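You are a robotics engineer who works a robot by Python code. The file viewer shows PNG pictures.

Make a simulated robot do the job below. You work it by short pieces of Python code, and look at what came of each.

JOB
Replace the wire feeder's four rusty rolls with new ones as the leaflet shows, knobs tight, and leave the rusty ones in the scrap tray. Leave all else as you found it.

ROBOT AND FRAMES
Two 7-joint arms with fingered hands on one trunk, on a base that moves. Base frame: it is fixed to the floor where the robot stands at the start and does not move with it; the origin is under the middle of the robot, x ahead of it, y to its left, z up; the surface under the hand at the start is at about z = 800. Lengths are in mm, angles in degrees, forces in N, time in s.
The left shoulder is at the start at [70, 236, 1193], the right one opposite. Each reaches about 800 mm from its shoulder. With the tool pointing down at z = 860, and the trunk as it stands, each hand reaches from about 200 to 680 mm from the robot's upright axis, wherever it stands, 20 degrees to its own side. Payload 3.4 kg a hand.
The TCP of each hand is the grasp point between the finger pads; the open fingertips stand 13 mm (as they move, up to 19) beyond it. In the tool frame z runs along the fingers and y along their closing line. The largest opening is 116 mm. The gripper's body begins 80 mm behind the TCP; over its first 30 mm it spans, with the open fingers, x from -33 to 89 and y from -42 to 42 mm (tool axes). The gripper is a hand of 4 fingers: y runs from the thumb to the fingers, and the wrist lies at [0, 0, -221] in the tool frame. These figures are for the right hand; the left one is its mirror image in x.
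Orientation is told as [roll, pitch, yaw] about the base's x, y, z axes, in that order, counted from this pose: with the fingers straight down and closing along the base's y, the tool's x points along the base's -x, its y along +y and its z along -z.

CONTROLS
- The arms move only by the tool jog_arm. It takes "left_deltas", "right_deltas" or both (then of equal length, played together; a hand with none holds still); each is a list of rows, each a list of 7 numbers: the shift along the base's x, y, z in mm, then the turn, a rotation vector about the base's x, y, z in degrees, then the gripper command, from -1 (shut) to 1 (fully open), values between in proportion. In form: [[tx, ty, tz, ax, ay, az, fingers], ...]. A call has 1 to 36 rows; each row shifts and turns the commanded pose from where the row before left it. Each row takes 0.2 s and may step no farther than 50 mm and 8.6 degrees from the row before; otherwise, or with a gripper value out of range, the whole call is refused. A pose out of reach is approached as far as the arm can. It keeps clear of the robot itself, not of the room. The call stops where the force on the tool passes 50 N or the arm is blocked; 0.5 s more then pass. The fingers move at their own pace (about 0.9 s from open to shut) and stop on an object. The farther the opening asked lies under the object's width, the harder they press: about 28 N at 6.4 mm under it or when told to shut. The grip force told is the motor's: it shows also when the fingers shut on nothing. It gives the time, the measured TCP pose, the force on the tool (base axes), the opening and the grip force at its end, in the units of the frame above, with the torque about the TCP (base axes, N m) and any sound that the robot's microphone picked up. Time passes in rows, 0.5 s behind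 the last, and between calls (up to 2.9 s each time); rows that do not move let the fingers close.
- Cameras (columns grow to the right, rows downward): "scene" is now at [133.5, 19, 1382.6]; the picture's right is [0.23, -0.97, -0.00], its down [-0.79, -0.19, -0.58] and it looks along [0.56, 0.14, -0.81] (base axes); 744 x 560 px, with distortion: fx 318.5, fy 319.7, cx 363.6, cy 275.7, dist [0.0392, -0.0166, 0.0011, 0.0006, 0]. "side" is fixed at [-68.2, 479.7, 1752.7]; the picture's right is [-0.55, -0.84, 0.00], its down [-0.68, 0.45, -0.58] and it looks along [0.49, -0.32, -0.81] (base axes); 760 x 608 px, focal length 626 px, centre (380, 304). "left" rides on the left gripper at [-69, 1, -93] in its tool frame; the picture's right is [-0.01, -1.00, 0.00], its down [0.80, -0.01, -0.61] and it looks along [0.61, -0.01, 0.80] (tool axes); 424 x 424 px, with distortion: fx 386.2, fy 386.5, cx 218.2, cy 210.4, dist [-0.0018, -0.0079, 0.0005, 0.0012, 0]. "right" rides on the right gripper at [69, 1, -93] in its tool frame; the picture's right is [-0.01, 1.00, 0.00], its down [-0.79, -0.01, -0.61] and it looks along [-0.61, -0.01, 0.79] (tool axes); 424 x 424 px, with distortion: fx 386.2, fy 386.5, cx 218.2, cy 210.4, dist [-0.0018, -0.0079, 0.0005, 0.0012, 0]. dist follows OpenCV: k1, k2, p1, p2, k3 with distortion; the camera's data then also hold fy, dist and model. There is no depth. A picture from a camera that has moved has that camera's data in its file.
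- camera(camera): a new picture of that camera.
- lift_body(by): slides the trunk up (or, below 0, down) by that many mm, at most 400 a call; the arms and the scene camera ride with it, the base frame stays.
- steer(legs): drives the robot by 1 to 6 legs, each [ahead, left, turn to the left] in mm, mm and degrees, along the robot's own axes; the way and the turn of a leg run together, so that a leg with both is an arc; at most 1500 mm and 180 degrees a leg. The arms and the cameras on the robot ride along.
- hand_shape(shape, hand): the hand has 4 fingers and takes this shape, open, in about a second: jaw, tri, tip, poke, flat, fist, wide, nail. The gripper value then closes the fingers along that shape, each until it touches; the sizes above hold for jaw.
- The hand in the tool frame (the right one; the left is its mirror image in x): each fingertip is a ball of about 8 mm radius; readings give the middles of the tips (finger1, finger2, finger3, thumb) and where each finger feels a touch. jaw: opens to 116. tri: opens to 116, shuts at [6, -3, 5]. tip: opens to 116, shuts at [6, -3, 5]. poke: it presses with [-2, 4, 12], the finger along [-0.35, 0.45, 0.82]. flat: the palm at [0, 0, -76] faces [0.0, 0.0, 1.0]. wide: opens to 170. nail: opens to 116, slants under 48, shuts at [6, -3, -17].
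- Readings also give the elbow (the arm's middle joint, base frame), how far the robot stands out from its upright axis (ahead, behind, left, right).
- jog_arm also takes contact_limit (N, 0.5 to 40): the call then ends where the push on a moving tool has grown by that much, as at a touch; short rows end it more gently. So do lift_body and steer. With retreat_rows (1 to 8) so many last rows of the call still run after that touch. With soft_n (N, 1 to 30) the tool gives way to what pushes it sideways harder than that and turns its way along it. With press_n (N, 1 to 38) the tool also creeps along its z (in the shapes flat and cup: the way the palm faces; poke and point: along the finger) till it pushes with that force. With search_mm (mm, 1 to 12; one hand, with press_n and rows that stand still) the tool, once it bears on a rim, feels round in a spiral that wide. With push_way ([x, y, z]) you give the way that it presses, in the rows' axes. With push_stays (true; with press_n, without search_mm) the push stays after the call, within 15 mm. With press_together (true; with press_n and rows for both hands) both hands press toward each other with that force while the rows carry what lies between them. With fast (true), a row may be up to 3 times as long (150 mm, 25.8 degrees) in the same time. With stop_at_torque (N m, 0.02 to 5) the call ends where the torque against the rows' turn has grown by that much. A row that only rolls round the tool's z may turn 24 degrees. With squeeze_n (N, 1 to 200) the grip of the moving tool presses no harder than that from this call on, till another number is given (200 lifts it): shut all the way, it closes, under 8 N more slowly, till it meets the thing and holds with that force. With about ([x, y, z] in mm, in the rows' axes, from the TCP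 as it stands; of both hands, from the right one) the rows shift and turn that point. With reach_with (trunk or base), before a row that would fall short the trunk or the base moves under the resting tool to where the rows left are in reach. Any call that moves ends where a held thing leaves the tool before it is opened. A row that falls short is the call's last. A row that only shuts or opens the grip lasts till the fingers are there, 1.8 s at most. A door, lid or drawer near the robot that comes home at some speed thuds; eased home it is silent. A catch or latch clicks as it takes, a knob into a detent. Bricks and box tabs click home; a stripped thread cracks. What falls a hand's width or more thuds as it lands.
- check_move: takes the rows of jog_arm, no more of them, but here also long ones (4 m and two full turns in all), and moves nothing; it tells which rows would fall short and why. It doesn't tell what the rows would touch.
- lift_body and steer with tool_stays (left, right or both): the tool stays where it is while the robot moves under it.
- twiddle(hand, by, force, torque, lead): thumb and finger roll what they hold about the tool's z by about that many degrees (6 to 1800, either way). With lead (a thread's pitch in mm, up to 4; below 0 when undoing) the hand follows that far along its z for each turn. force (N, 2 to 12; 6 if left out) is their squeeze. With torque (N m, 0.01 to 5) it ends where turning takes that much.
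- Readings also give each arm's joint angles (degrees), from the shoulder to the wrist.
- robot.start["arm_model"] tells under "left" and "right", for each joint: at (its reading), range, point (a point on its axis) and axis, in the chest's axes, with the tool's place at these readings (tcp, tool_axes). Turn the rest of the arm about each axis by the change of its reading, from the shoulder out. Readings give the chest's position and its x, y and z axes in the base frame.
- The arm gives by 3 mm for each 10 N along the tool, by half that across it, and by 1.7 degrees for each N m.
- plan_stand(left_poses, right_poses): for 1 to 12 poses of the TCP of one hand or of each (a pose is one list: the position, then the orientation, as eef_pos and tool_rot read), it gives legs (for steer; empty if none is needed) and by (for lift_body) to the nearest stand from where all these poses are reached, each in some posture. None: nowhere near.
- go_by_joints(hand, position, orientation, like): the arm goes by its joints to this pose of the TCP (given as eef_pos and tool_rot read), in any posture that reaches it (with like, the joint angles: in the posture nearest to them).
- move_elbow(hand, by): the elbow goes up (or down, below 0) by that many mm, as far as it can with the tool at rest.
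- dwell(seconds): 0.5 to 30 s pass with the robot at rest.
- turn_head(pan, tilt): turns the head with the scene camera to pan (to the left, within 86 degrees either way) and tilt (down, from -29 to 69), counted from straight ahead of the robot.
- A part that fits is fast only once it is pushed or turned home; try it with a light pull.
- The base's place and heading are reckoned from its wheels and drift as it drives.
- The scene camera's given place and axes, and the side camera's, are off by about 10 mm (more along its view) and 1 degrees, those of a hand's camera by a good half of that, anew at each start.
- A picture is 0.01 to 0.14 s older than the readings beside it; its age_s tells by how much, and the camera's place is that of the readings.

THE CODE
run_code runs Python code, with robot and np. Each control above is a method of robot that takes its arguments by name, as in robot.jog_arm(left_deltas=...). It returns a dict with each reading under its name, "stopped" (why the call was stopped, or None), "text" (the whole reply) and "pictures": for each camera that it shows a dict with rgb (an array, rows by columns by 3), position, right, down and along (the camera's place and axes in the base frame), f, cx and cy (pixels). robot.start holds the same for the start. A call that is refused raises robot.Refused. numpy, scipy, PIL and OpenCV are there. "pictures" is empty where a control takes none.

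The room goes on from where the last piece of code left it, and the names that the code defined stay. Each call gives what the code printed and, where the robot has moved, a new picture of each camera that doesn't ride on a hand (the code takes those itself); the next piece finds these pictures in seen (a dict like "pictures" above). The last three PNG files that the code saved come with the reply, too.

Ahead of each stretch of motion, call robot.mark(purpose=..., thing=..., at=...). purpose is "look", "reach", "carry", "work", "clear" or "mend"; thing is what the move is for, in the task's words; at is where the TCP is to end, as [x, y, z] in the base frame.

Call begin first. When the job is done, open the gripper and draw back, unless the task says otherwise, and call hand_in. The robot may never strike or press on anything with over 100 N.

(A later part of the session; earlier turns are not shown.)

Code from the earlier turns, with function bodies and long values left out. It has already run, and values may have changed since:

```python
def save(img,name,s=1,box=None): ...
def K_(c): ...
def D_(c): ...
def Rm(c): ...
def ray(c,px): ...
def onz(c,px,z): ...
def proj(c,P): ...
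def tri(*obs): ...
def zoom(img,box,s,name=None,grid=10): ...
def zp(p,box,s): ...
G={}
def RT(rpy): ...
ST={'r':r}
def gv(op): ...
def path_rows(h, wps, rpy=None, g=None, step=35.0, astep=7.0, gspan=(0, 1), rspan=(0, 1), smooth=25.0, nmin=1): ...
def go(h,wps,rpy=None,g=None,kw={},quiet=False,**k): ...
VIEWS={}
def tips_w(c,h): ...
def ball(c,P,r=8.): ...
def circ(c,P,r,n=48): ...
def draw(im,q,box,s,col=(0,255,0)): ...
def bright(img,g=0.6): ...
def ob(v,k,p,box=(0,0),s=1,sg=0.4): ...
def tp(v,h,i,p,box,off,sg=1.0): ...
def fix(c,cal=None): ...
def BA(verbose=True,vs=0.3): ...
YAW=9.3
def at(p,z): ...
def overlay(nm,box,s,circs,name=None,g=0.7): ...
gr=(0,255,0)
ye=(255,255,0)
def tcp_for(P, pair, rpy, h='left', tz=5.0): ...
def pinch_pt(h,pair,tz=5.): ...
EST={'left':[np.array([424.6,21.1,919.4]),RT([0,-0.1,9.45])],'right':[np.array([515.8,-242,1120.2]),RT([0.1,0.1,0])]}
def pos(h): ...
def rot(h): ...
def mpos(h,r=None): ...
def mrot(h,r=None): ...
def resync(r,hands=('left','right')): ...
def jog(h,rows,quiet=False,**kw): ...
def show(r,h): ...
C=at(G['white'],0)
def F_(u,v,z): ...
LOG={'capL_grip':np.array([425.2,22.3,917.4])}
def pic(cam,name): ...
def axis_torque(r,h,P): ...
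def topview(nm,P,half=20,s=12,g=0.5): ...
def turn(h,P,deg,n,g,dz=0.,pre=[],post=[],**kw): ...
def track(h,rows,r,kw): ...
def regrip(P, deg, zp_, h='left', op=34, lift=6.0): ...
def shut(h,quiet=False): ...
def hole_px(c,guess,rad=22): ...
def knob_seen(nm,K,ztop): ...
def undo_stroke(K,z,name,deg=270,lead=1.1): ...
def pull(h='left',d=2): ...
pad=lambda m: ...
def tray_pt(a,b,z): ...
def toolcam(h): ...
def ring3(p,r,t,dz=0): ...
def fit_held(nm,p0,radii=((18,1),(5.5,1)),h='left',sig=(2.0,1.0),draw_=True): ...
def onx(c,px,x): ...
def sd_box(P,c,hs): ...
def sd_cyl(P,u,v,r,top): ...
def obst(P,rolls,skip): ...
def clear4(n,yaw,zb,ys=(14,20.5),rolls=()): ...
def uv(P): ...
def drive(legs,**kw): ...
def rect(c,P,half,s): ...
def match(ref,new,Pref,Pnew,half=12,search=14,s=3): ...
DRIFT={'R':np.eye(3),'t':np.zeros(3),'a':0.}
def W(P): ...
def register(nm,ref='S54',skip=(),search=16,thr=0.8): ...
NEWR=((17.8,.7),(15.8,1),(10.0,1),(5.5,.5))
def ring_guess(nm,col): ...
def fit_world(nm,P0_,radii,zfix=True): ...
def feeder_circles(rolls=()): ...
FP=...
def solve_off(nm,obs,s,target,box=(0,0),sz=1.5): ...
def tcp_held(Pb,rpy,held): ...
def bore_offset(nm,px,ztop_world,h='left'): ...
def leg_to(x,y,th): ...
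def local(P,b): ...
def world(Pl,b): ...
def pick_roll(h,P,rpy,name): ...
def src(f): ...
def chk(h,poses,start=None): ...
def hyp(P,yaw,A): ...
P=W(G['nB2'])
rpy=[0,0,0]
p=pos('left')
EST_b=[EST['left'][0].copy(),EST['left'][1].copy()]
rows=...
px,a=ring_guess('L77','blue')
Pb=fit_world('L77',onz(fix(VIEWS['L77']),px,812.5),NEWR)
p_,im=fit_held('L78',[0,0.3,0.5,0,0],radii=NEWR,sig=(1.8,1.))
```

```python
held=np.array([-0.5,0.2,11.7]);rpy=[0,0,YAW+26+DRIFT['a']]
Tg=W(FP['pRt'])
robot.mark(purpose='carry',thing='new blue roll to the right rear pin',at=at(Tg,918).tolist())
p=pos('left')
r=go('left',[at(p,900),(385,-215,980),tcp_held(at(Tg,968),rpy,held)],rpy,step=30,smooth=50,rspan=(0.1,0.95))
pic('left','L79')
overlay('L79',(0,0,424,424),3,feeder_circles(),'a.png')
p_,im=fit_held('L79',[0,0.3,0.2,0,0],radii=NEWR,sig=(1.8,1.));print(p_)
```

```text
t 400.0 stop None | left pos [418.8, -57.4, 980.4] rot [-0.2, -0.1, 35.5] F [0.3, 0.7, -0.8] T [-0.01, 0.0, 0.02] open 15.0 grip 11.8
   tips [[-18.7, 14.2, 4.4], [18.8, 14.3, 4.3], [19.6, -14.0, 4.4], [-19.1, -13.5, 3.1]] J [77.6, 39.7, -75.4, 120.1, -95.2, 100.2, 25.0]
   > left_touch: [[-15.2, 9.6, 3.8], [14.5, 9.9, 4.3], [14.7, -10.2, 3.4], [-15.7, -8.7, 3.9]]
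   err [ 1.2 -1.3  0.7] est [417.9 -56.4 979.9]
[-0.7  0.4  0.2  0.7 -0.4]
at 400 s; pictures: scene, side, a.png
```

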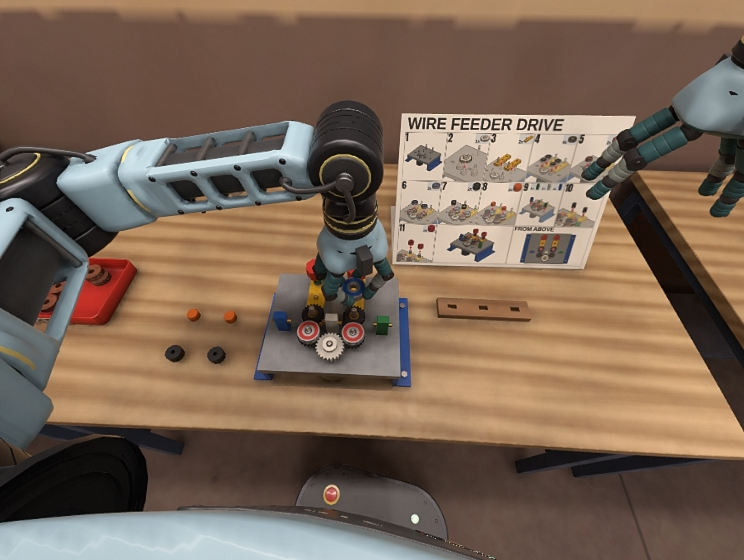

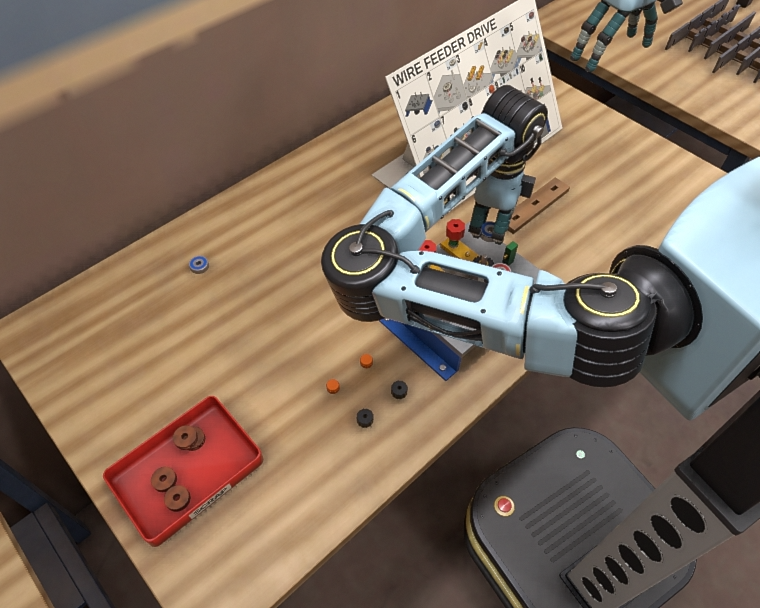

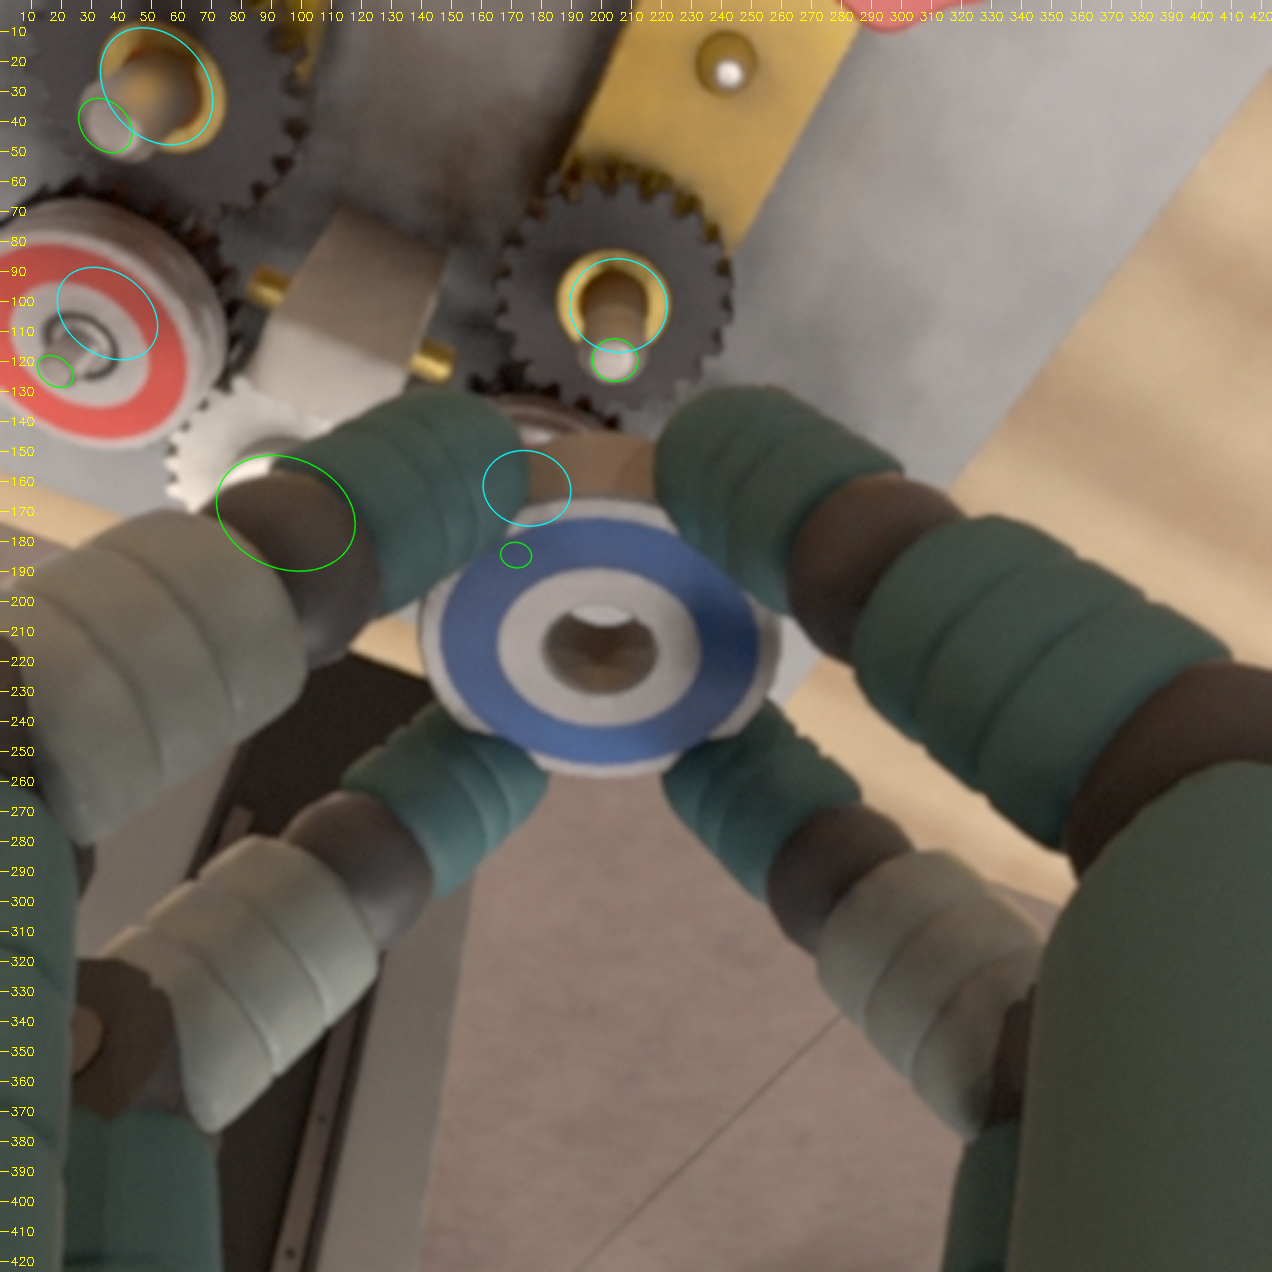

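```python
Tg=solve_off('L79',{'pRt':(614,360),'pRh':(613,300),'pLt':(110,124),'pLh':(163,90),'sLt':(55,372)},3,FP['pRt'])
print('pivot', proj(fix(VIEWS['L79']),W(G['pinR']))*3+1.5, proj(fix(VIEWS['L79']),W(at(G['pinR'],883)))*3+1.5)
held=np.array([-0.7,0.4,11.7])
r=go('left',[tcp_held(at(Tg,921),rpy,held)],rpy,step=16)
pic('left','L80')
overlay('L80',(0,0,424,424),3,feeder_circles()+[(W(G['pinR']),3,ye)],'a.png')
```

```text
fit [-0.47, -0.0, -1.59, 0.02, 0.01, 0.01] {'pRt': [-0.3, -0.7], 'pRh': [1.2, 1.7], 'pLt': [-0.5, 0.6], 'pLh': [-1.3, -0.6], 'sLt': [1.1, -0.8]}
target [417.4 -55.6 910.9] shift [-0.5  0.  -1.6]
pivot [[727.2  67.6]] [[726.4  63.8]]
t 401.5 stop None | left pos [416.2, -55.7, 931.8] rot [-0.1, -0.1, 35.5] F [-0.2, 0.0, -1.1] T [0.03, -0.03, 0.01] open 14.1 grip 11.7
   tips [[-18.7, 14.2, 4.4], [18.8, 14.3, 4.3], [19.6, -14.0, 4.4], [-19.1, -13.5, 3.1]] J [72.9, 40.5, -79.8, 120.2, -102.0, 95.4, 24.2]
   > left_touch: [[-15.8, 9.2, 3.8], [14.9, 10.4, 3.9], [14.8, -10.3, 4.2], [-15.0, -9.0, 3.4]]
   err [-0.9  0.6 -0.9] est [416.9 -56.2 932.5]
at 401 s; pictures: scene, side, a.png
```

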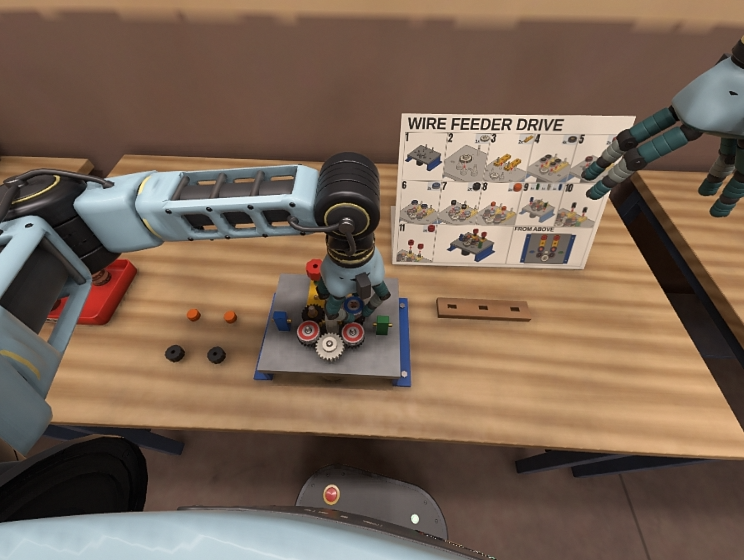

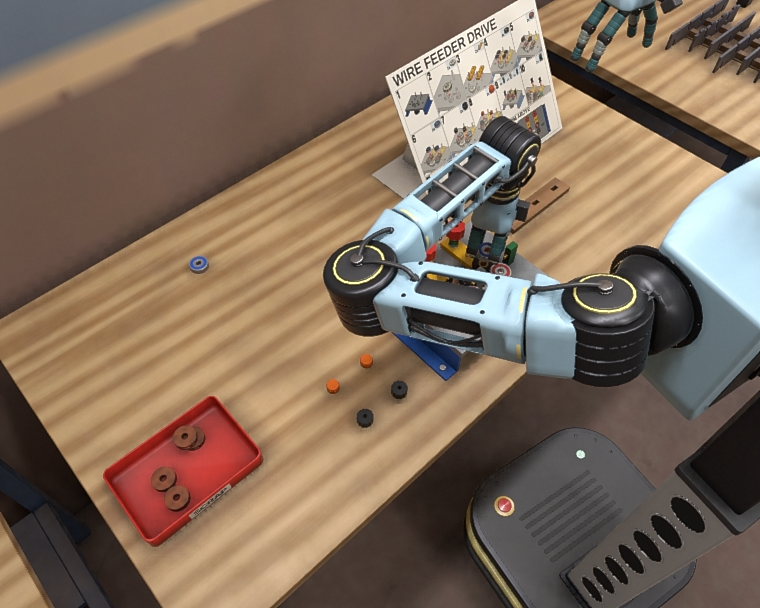

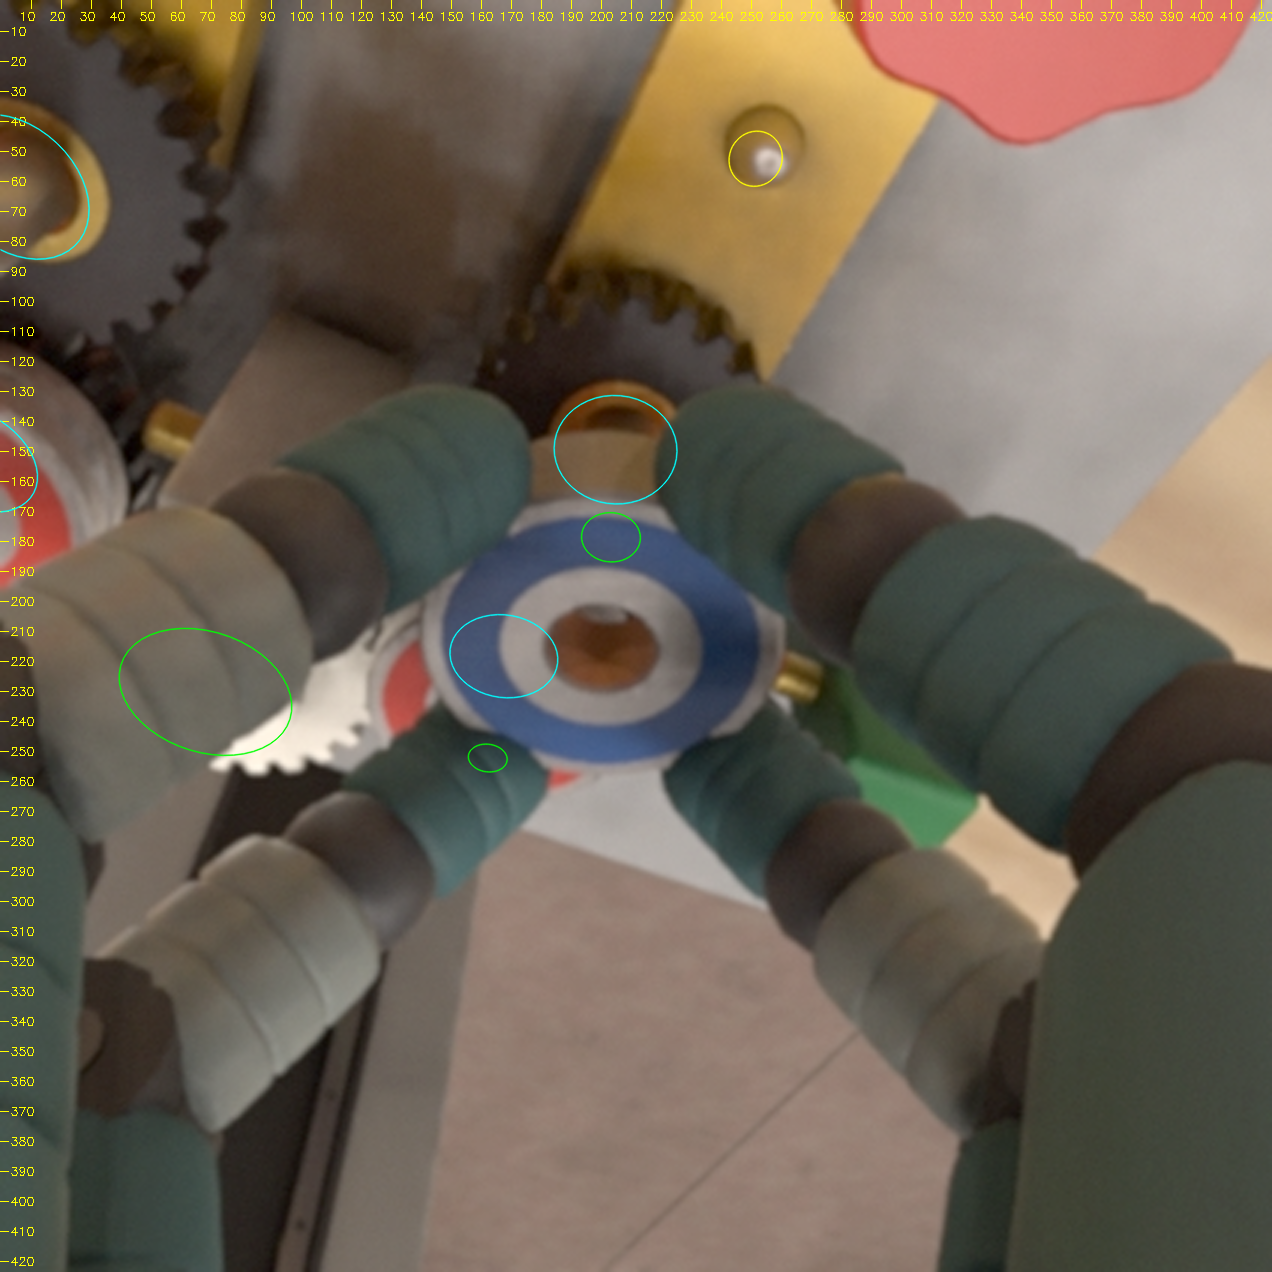

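```python
Tg=np.array([418.3,-56.3,912.])
P=tcp_held(at(Tg,914),rpy,held);d=P-pos('left');print(d)
rows=[[d[0]*.6,d[1]*.6,d[2]*.5,0,0,0,-1],[d[0]*.4,d[1]*.4,d[2]*.5,0,0,0,-1]]+[[0,0,-1.3,0,0,0,-1]]*6
r=jog('left',rows,contact_limit=4)
pic('left','L81')
overlay('L81',(0,0,424,424),3,feeder_circles()+[(W(G['pinR']),3,ye)],'a.png')
```

```text
[ 1.1 -0.9 -6.8]
t 403.7 stop None | left pos [418.5, -56.1, 918.1] rot [-0.1, 0.0, 35.8] F [-0.7, 1.6, -0.8] T [0.02, -0.03, -0.02] open 14.1 grip 11.5
   tips [[-18.7, 14.2, 4.4], [18.8, 14.3, 4.3], [19.6, -14.0, 4.4], [-19.1, -13.5, 3.1]] J [71.7, 40.1, -80.9, 119.2, -103.8, 94.1, 23.7]
   > left_touch: [[-15.1, 10.0, 4.1], [14.5, 9.9, 4.2], [15.1, -10.8, 2.9], [-14.5, -10.3, 3.8]]
   err [0.5 0.9 0.2] est [418.1 -56.8 918. ]
at 404 s; pictures: scene, side, a.png
```

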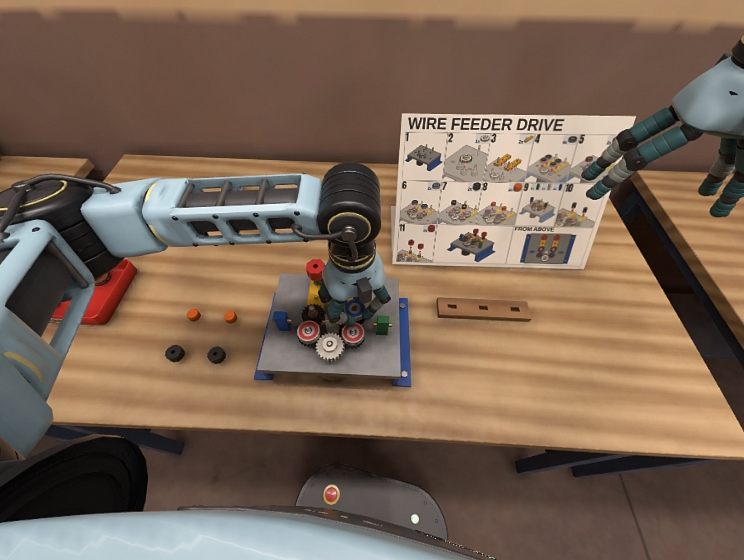

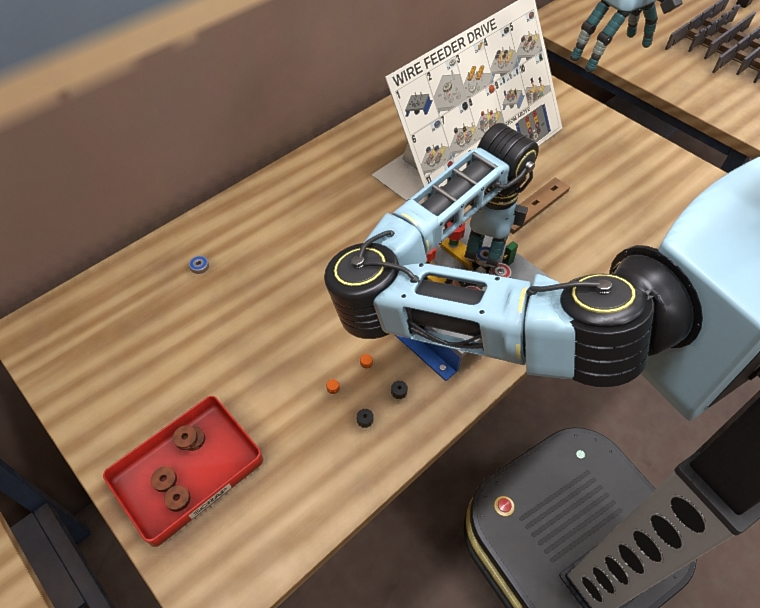

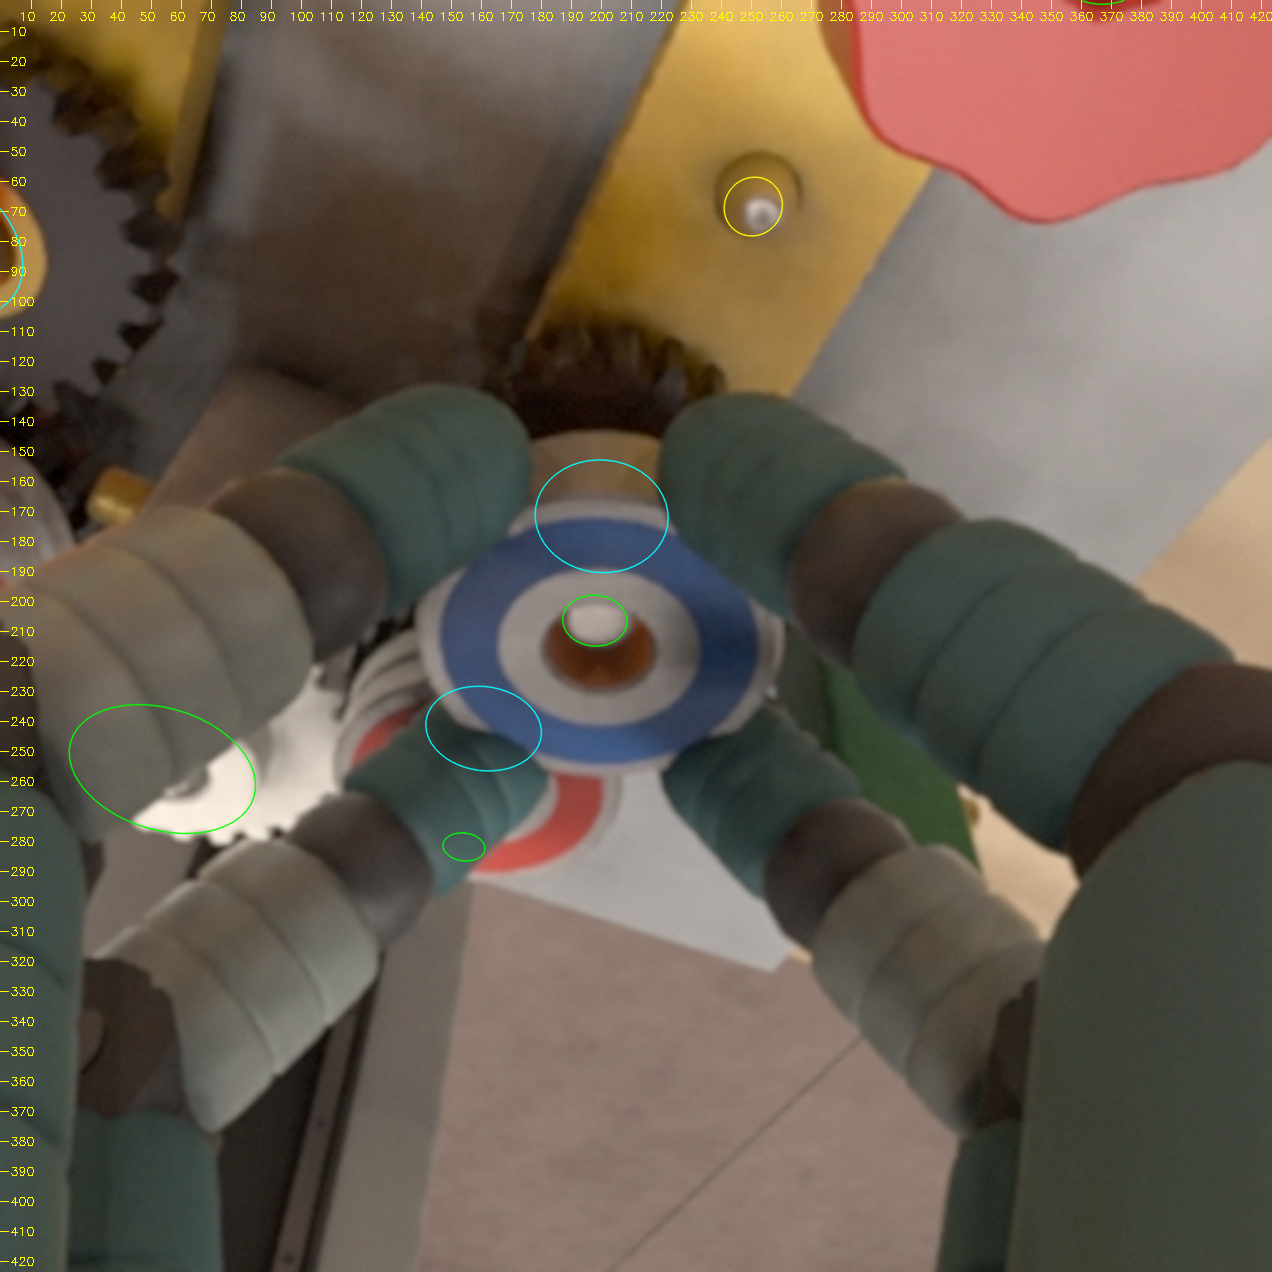

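```python
LOG['pR_ins']=pos('left')
robot.mark(purpose='clear',thing='new blue roll on the right rear pin',at=[418,-56,980])
r=jog('left',[[0,0,0,0,0,0,gv(23)],[0,0,0,0,0,0,gv(23)]])
pic('left','L82')
p_,im=fit_held('L82',[0,0.3,13,0,0],radii=NEWR,sig=(1.8,1.));print(p_, 'top z',pos('left')[2]-p_[2])
save(VIEWS['L82']['rgb'],'a.png',2);save(im,'b.png')
```

```text
t 405.2 stop None | left pos [417.8, -56.4, 917.9] rot [-0.1, 0.0, 35.8] F [0.0, 0.5, 0.1] T [0.02, 0.0, 0.02] open 24.4 grip 0.2
   tips [[-18.9, 20.7, 3.8], [19.3, 19.1, 4.5], [19.4, -18.7, 4.7], [-19.6, -19.1, 3.5]] J [71.6, 40.1, -80.9, 119.1, -103.9, 94.0, 23.7]
   > left_mean force: [0.04, 0.51, -0.17]
   > right_mean force: [-0.2, 0.15, -0.11]
   err [-0.3  0.4 -0.1] est [418.  -56.7 917.9]
[-1.5  1.7 12.8 -0.2 -0.2] top z 905.1667624938882
at 405 s; pictures: scene, side, a.png, b.png
```

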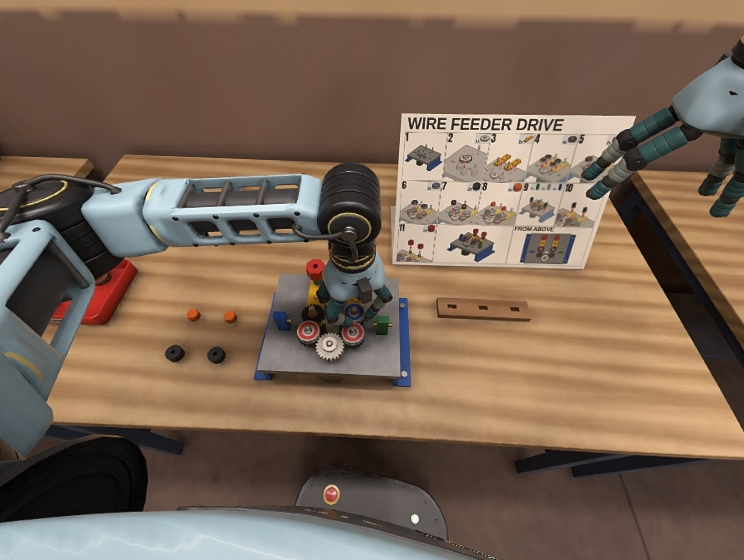

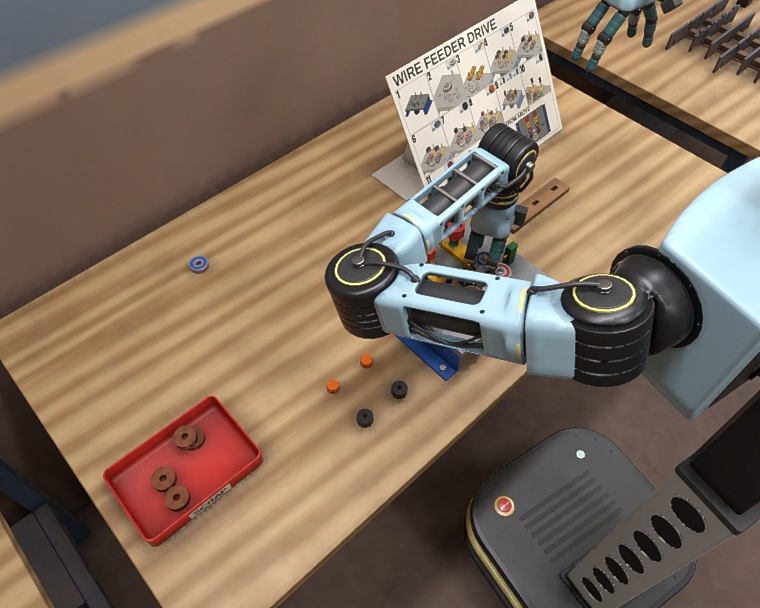

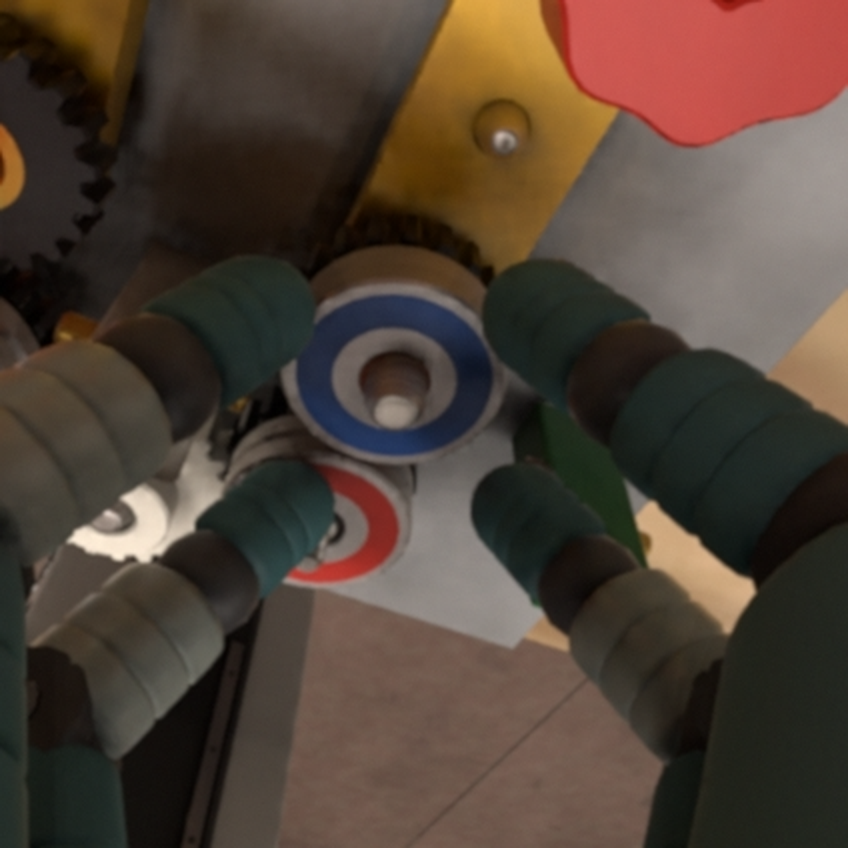

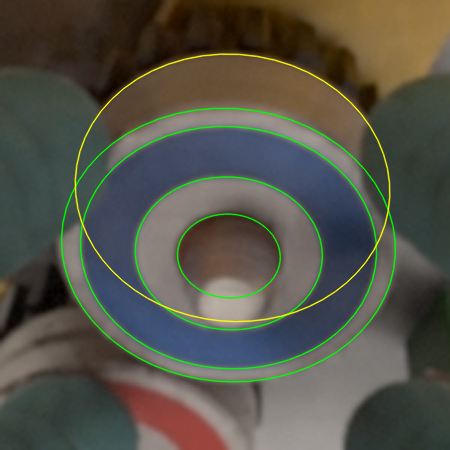

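```python
p=pos('left')
r=go('left',[at(p,945),(p[0]+5,p[1]+15,990)],[0,0,28],gv(34),step=22,rspan=(0.45,1),gspan=(0.45,1))
assert not r['stopped']
robot.mark(purpose='reach',thing='new blue roll (far one)',at=[764,355,813])
r=drive([leg_to(190,15,0)])
c=pic('scene','S83');register('S83',skip=('nR1','nR2','nB2'))
P=W(G['nB1']);print(P)
chk('left',[(at(P,900),[0,0,10]),(at(P,812),[0,0,10])])
```

```text
t 406.5 stop None | left pos [423.6, -43.9, 990.7] rot [0.1, -0.2, 28.1] F [1.0, -0.4, 0.3] T [-0.02, 0.01, -0.03] open 33.7 grip 0.0
   tips [[-19.0, 24.5, 4.7], [19.0, 24.2, 3.2], [19.3, -25.0, 4.8], [-18.6, -25.5, 5.6]] J [78.5, 41.7, -74.1, 120.3, -93.8, 101.3, 15.7]
   err [ 0.6 -2.2  0.7] est [423.2 -42.2 990.2]
left e [-1.   2.3 -0.9]
right e [ 1.5  3.5 -2.3]
base [192.   15.1  -0.2] None chest [194.7, 15.4, 1191.3]
t 408.7 stop None | left pos [580.2, 128.6, 989.3] rot [-0.1, 0.0, 28.7] F [0.3, 0.6, 0.3] T [0.02, 0.0, -0.03] open 33.7 grip 0.1
   tips [[-19.0, 24.5, 4.7], [19.0, 24.2, 3.2], [19.3, -25.0, 4.8], [-18.6, -25.5, 5.6]] J [78.5, 41.7, -74.2, 120.2, -93.8, 101.3, 15.7]
drift deg 0.22 at feeder [ 0.2 -3.4  0. ]
[(('redL', 0.92), [0.6, 0.0]), (('redR', 0.93), [0.3, 0.1]), (('blue', 0.86), [0.4, -0.1]), (('green', 0.83), [1.2, -0.0]), (('white', 0.96), [-0.1, -0.1]), (('gear', 0.82), [-0.2, -0.1]), (('boltFL', 0.92), [-0.2, 0.1]), (('boltNL', 0.97), [-0.1, -0.1]), (('h1', 0.97), [-0.2, -0.1]), (('h2', 0.98), [-0.4, -0.0]), (('h3', 0.98), [-0.3, 0.1]), (('nB1', 0.92), [-0.2, 0.3])]
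[763.1 353.5 812. ]
every row is in reach
left fingertips at the last pose, as now bent (base frame): [[776.0, 381.0, 808.0], [738.0, 375.0, 809.0], [747.0, 325.0, 808.0], [785.0, 332.0, 808.0]]
at 409 s; pictures: scene, side
```

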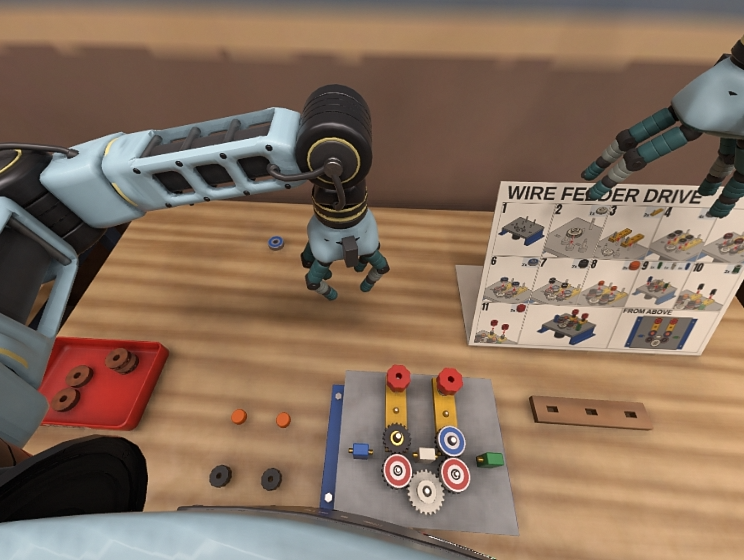

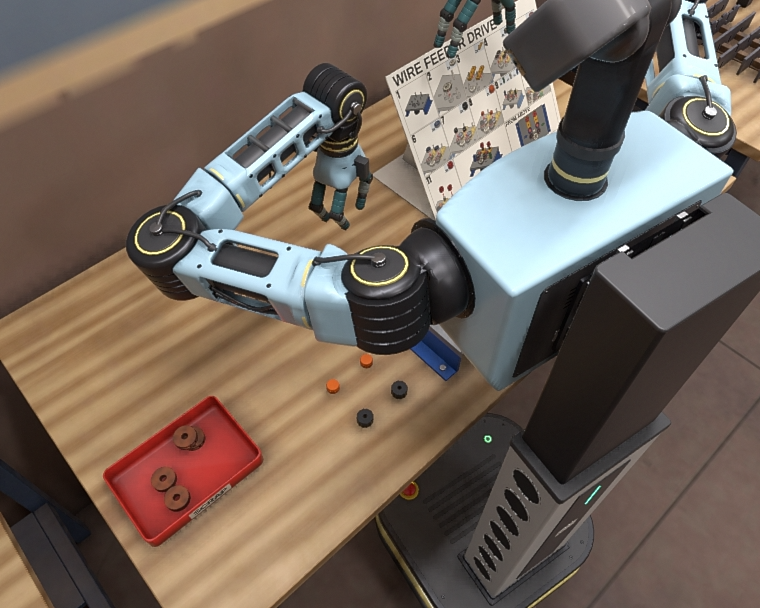

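```python
rpy=[0,0,20]
r=go('left',[(735,320,915),at(P,880),at(P,856)],rpy,step=32,smooth=30)
pic('left','L84');px,a=ring_guess('L84','blue')
Pb=fit_world('L84',onz(fix(VIEWS['L84']),px,812.5),NEWR);print(Pb,P)
overlay('L84',(0,0,424,424),2,[(Pb,r_,gr) for r_,w in NEWR],'a.png')
```

```text
t 412.4 stop None | left pos [761.6, 353.0, 856.4] rot [0.2, 0.0, 20.3] F [0.0, 0.6, -0.6] T [0.02, -0.01, 0.01] open 33.7 grip 0.0
   tips [[-19.0, 24.5, 4.7], [19.0, 24.2, 3.2], [19.3, -25.0, 4.8], [-18.6, -25.5, 5.6]] J [70.0, 44.4, -77.3, 63.7, -102.3, 82.3, -51.0]
   err [-1.5 -0.5  0.4] est [762.7 353.4 856.1]
[762.4 352.3 812.5] [763.1 353.5 812. ]
at 412 s; pictures: scene, side, a.png
```

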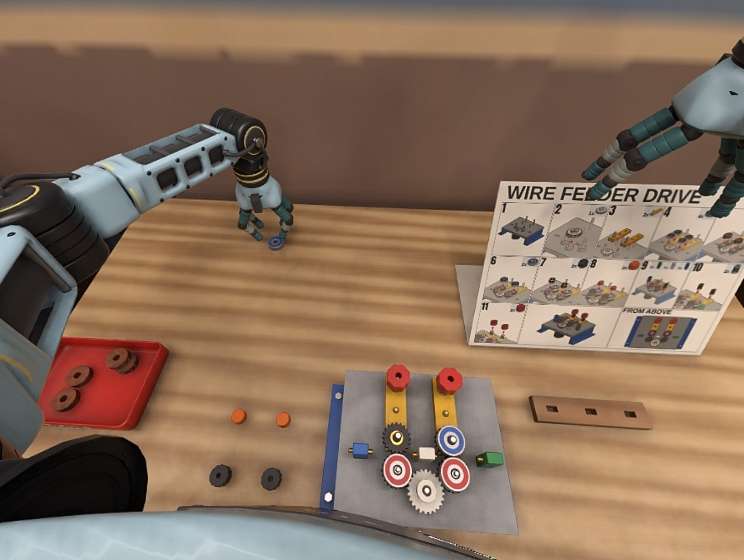

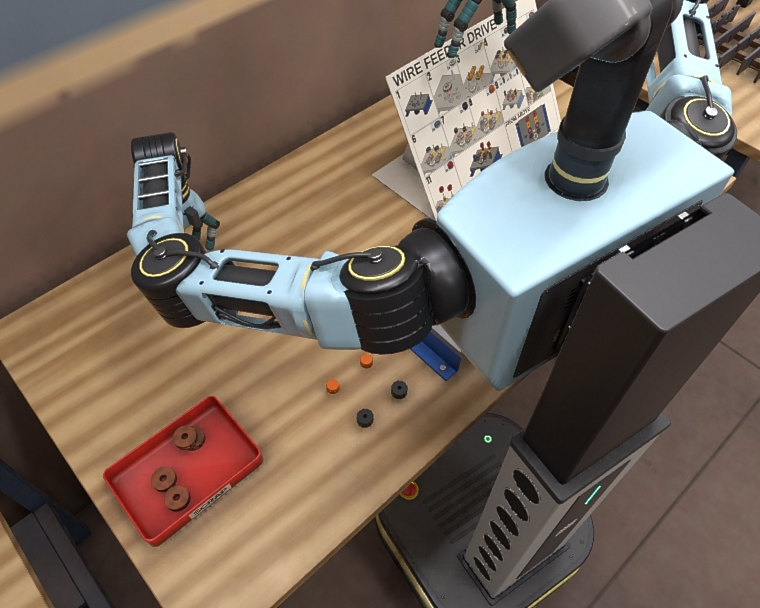

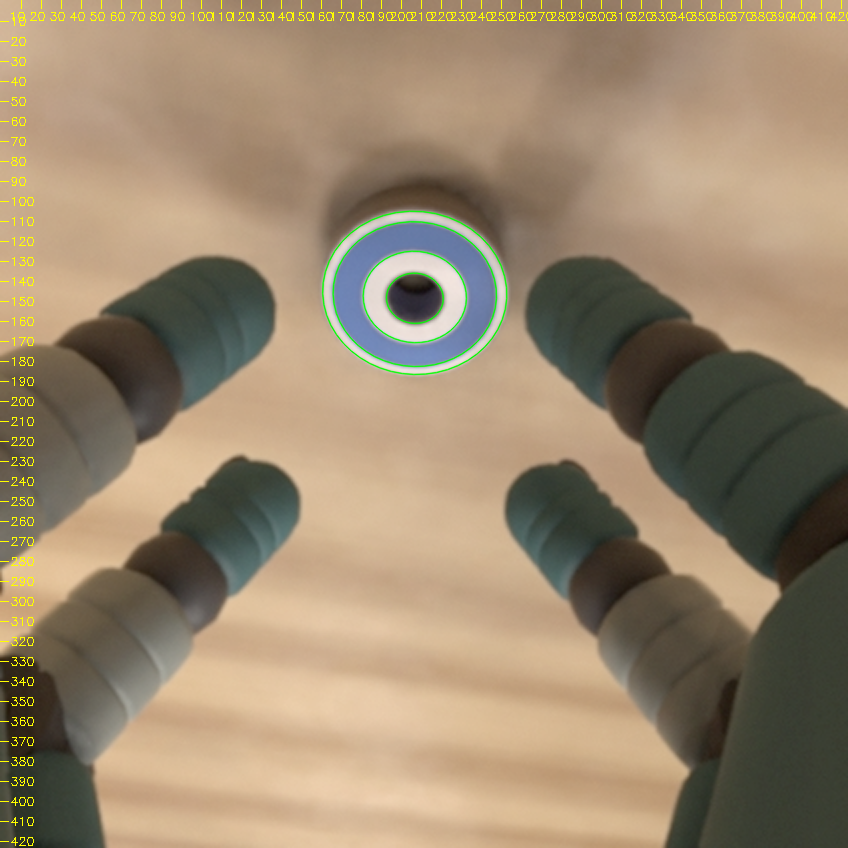

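```python
r=pick_roll('left',Pb,rpy,'nB1')
pic('left','L85');p_,im=fit_held('L85',[0,0.3,0.5,0,0],radii=NEWR,sig=(1.8,1.));print(p_)
save(im,'a.png')
```

```text
t 415.3 stop None | left pos [760.8, 351.9, 813.5] rot [0.1, -0.1, 20.3] F [0.6, -0.2, 1.9] T [-0.02, -0.06, 0.05] open 33.8 grip 0.1
   tips [[-19.0, 24.5, 4.7], [19.0, 24.2, 3.2], [19.3, -25.0, 4.8], [-18.6, -25.5, 5.6]] J [66.5, 41.6, -78.2, 58.9, -103.1, 77.3, -52.6]
   > left_touch: [-, -, -, [-15.3, -26.9, 13.9]]
   err [-1.7 -0.4  2.6] est [762.1 352.2 811.5]
t 416.5 stop None | left pos [760.3, 351.8, 813.3] rot [-0.1, -0.1, 20.3] F [-0.2, -0.4, 4.2] T [0.0, 0.01, -0.04] open 14.6 grip 11.6
   tips [[-19.2, 16.0, 4.5], [18.9, 15.6, 4.4], [19.4, -14.8, 4.3], [-19.1, -13.7, 4.9]] J [66.3, 41.9, -78.1, 59.2, -103.1, 77.2, -52.6]
   > left_mean force: [0.42, -0.73, 3.97]
   > left_touch: [[-15.6, 12.4, 5.8], [16.2, 12.8, 8.3], [14.7, -10.9, 5.0], [-15.1, -12.1, 7.5]]
   > right_mean force: [-0.01, -0.03, -0.31]
   err [-1.8 -0.4  1.8] est [762.1 352.2 811.5]
[-0.6  0.5  0.8  0.6 -0.2]
at 417 s; pictures: scene, side, a.png
```

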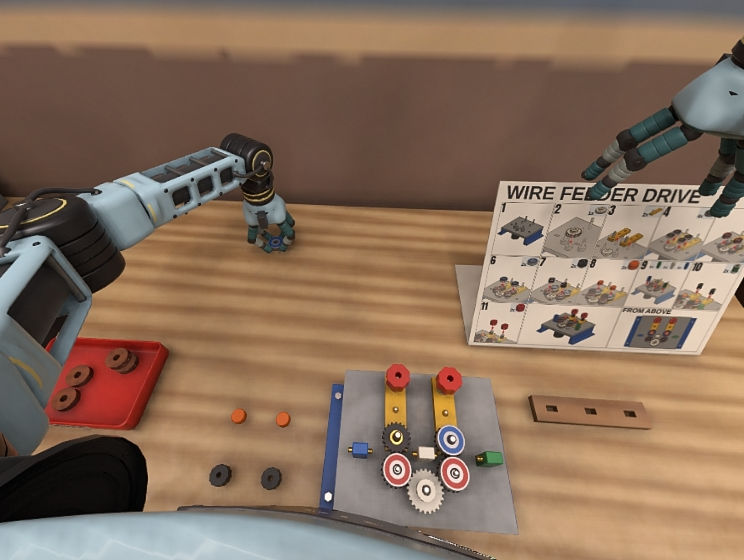

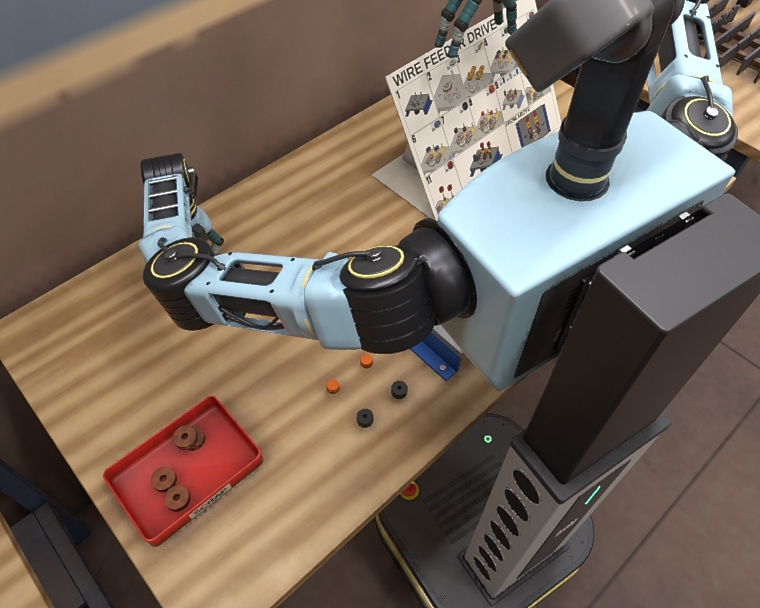

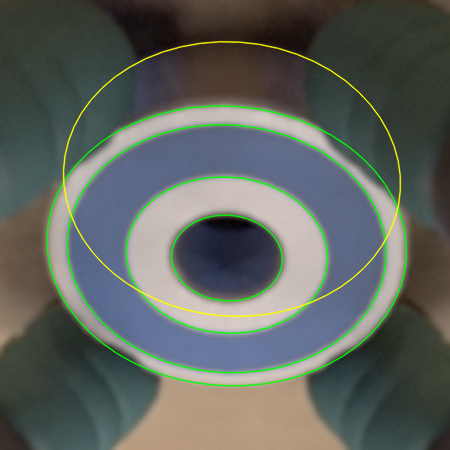

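```python
robot.mark(purpose='carry',thing='new blue roll to the left rear pin',at=[406,16,918])
p=pos('left')
r=go('left',[at(p,870),(640,150,990)],[0,0,0],step=34,smooth=45,rspan=(0.15,1))
assert not r['stopped']
r=drive([leg_to(0,0,0)])
c=pic('scene','S86');register('S86',skip=('nR1','nR2','nB2','nB1'))
pic('left','L86');p_,im=fit_held('L86',[0,0.3,0.5,0,0],radii=NEWR,sig=(1.8,1.));print(p_)
held=np.array([p_[0],p_[1],p_[2]+11.5]);rpy=[0,0,YAW-26+DRIFT['a']]
Tg=W(FP['pLt'])
assert np.linalg.norm(W(C)-C)<12
r=go('left',[tcp_held(at(Tg,968),rpy,held)],rpy,step=28)
pic('left','L87')
overlay('L87',(0,0,424,424),3,feeder_circles()+[(W(G['pinL']),3,ye)],'a.png')
```

```text
t 419.4 stop None | left pos [639.0, 150.7, 989.8] rot [0.0, -0.4, -0.1] F [-0.3, 0.5, -0.9] T [-0.01, -0.02, 0.04] open 14.4 grip 11.5
   tips [[-18.9, 14.8, 4.1], [18.6, 13.8, 2.8], [18.6, -14.3, 4.6], [-18.6, -12.8, 3.9]] J [80.4, 41.4, -75.2, 107.7, -94.8, 100.0, -25.0]
   > left_touch: [[-14.8, 11.6, 3.8], [14.5, 10.5, 3.9], [14.8, -10.2, 3.9], [-14.7, -9.3, 3.8]]
   err [-1.   0.7 -0.2] est [639.8 150.2 990. ]
left e [ 1.1 -2.3 -1.2]
right e [ 1.7 -2.3  1.4]
base [-1.6  1.2  0.2] None chest [2.1, -1.2, 1190.3]
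t 421.8 stop None | left pos [446.3, 137.1, 988.8] rot [0.0, -0.2, 0.2] F [-0.5, -0.1, -0.3] T [-0.01, -0.02, 0.03] open 14.7 grip 12.6
   tips [[-19.1, 15.0, 3.8], [19.1, 12.7, 2.9], [18.6, -14.3, 4.6], [-19.2, -12.2, 3.4]] J [80.4, 41.5, -75.2, 107.8, -94.8, 99.9, -25.0]
   > left_touch: [[-15.2, 10.7, 3.9], [15.1, 10.5, 3.3], [15.0, -9.9, 4.7], [-15.3, -8.9, 4.4]]
drift deg 0.28 at feeder [-0.7 -3.8  0. ]
[(('redL', 0.96), [0.1, 0.1]), (('redR', 0.96), [0.1, 0.1]), (('blue', 0.97), [0.0, 0.0]), (('green', 0.97), [0.1, -0.1]), (('white', 0.99), [0.0, 0.1]), (('gear', 0.92), [-0.2, 0.1]), (('boltFL', 0.94), [-0.1, -0.2]), (('boltNL', 0.98), [0.0, 0.0]), (('h1', 0.98), [-0.1, -0.0]), (('h2', 0.98), [-0.0, -0.1]), (('h3', 0.98), [0.1, -0.1])]
[-0.9  0.3  0.1 -0.   0.3]
t 424.5 stop None | left pos [405.3, 13.8, 978.6] rot [0.0, -0.1, -16.6] F [0.5, 0.6, -0.9] T [0.01, -0.03, 0.0] open 13.7 grip 12.1
   tips [[-19.1, 15.0, 3.8], [19.5, 14.1, 3.1], [18.6, -14.3, 4.6], [-19.2, -12.2, 3.4]] J [80.7, 21.1, -79.0, 104.5, -96.9, 99.3, -24.7]
   > left_touch: [[-14.7, 10.6, 4.0], [15.2, 10.6, 3.8], [14.8, -10.1, 4.0], [-14.7, -9.2, 3.5]]
   err [ 1.2 -0.5 -1. ] est [404.4  14.2 979.3]
at 425 s; pictures: scene, side, a.png
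```

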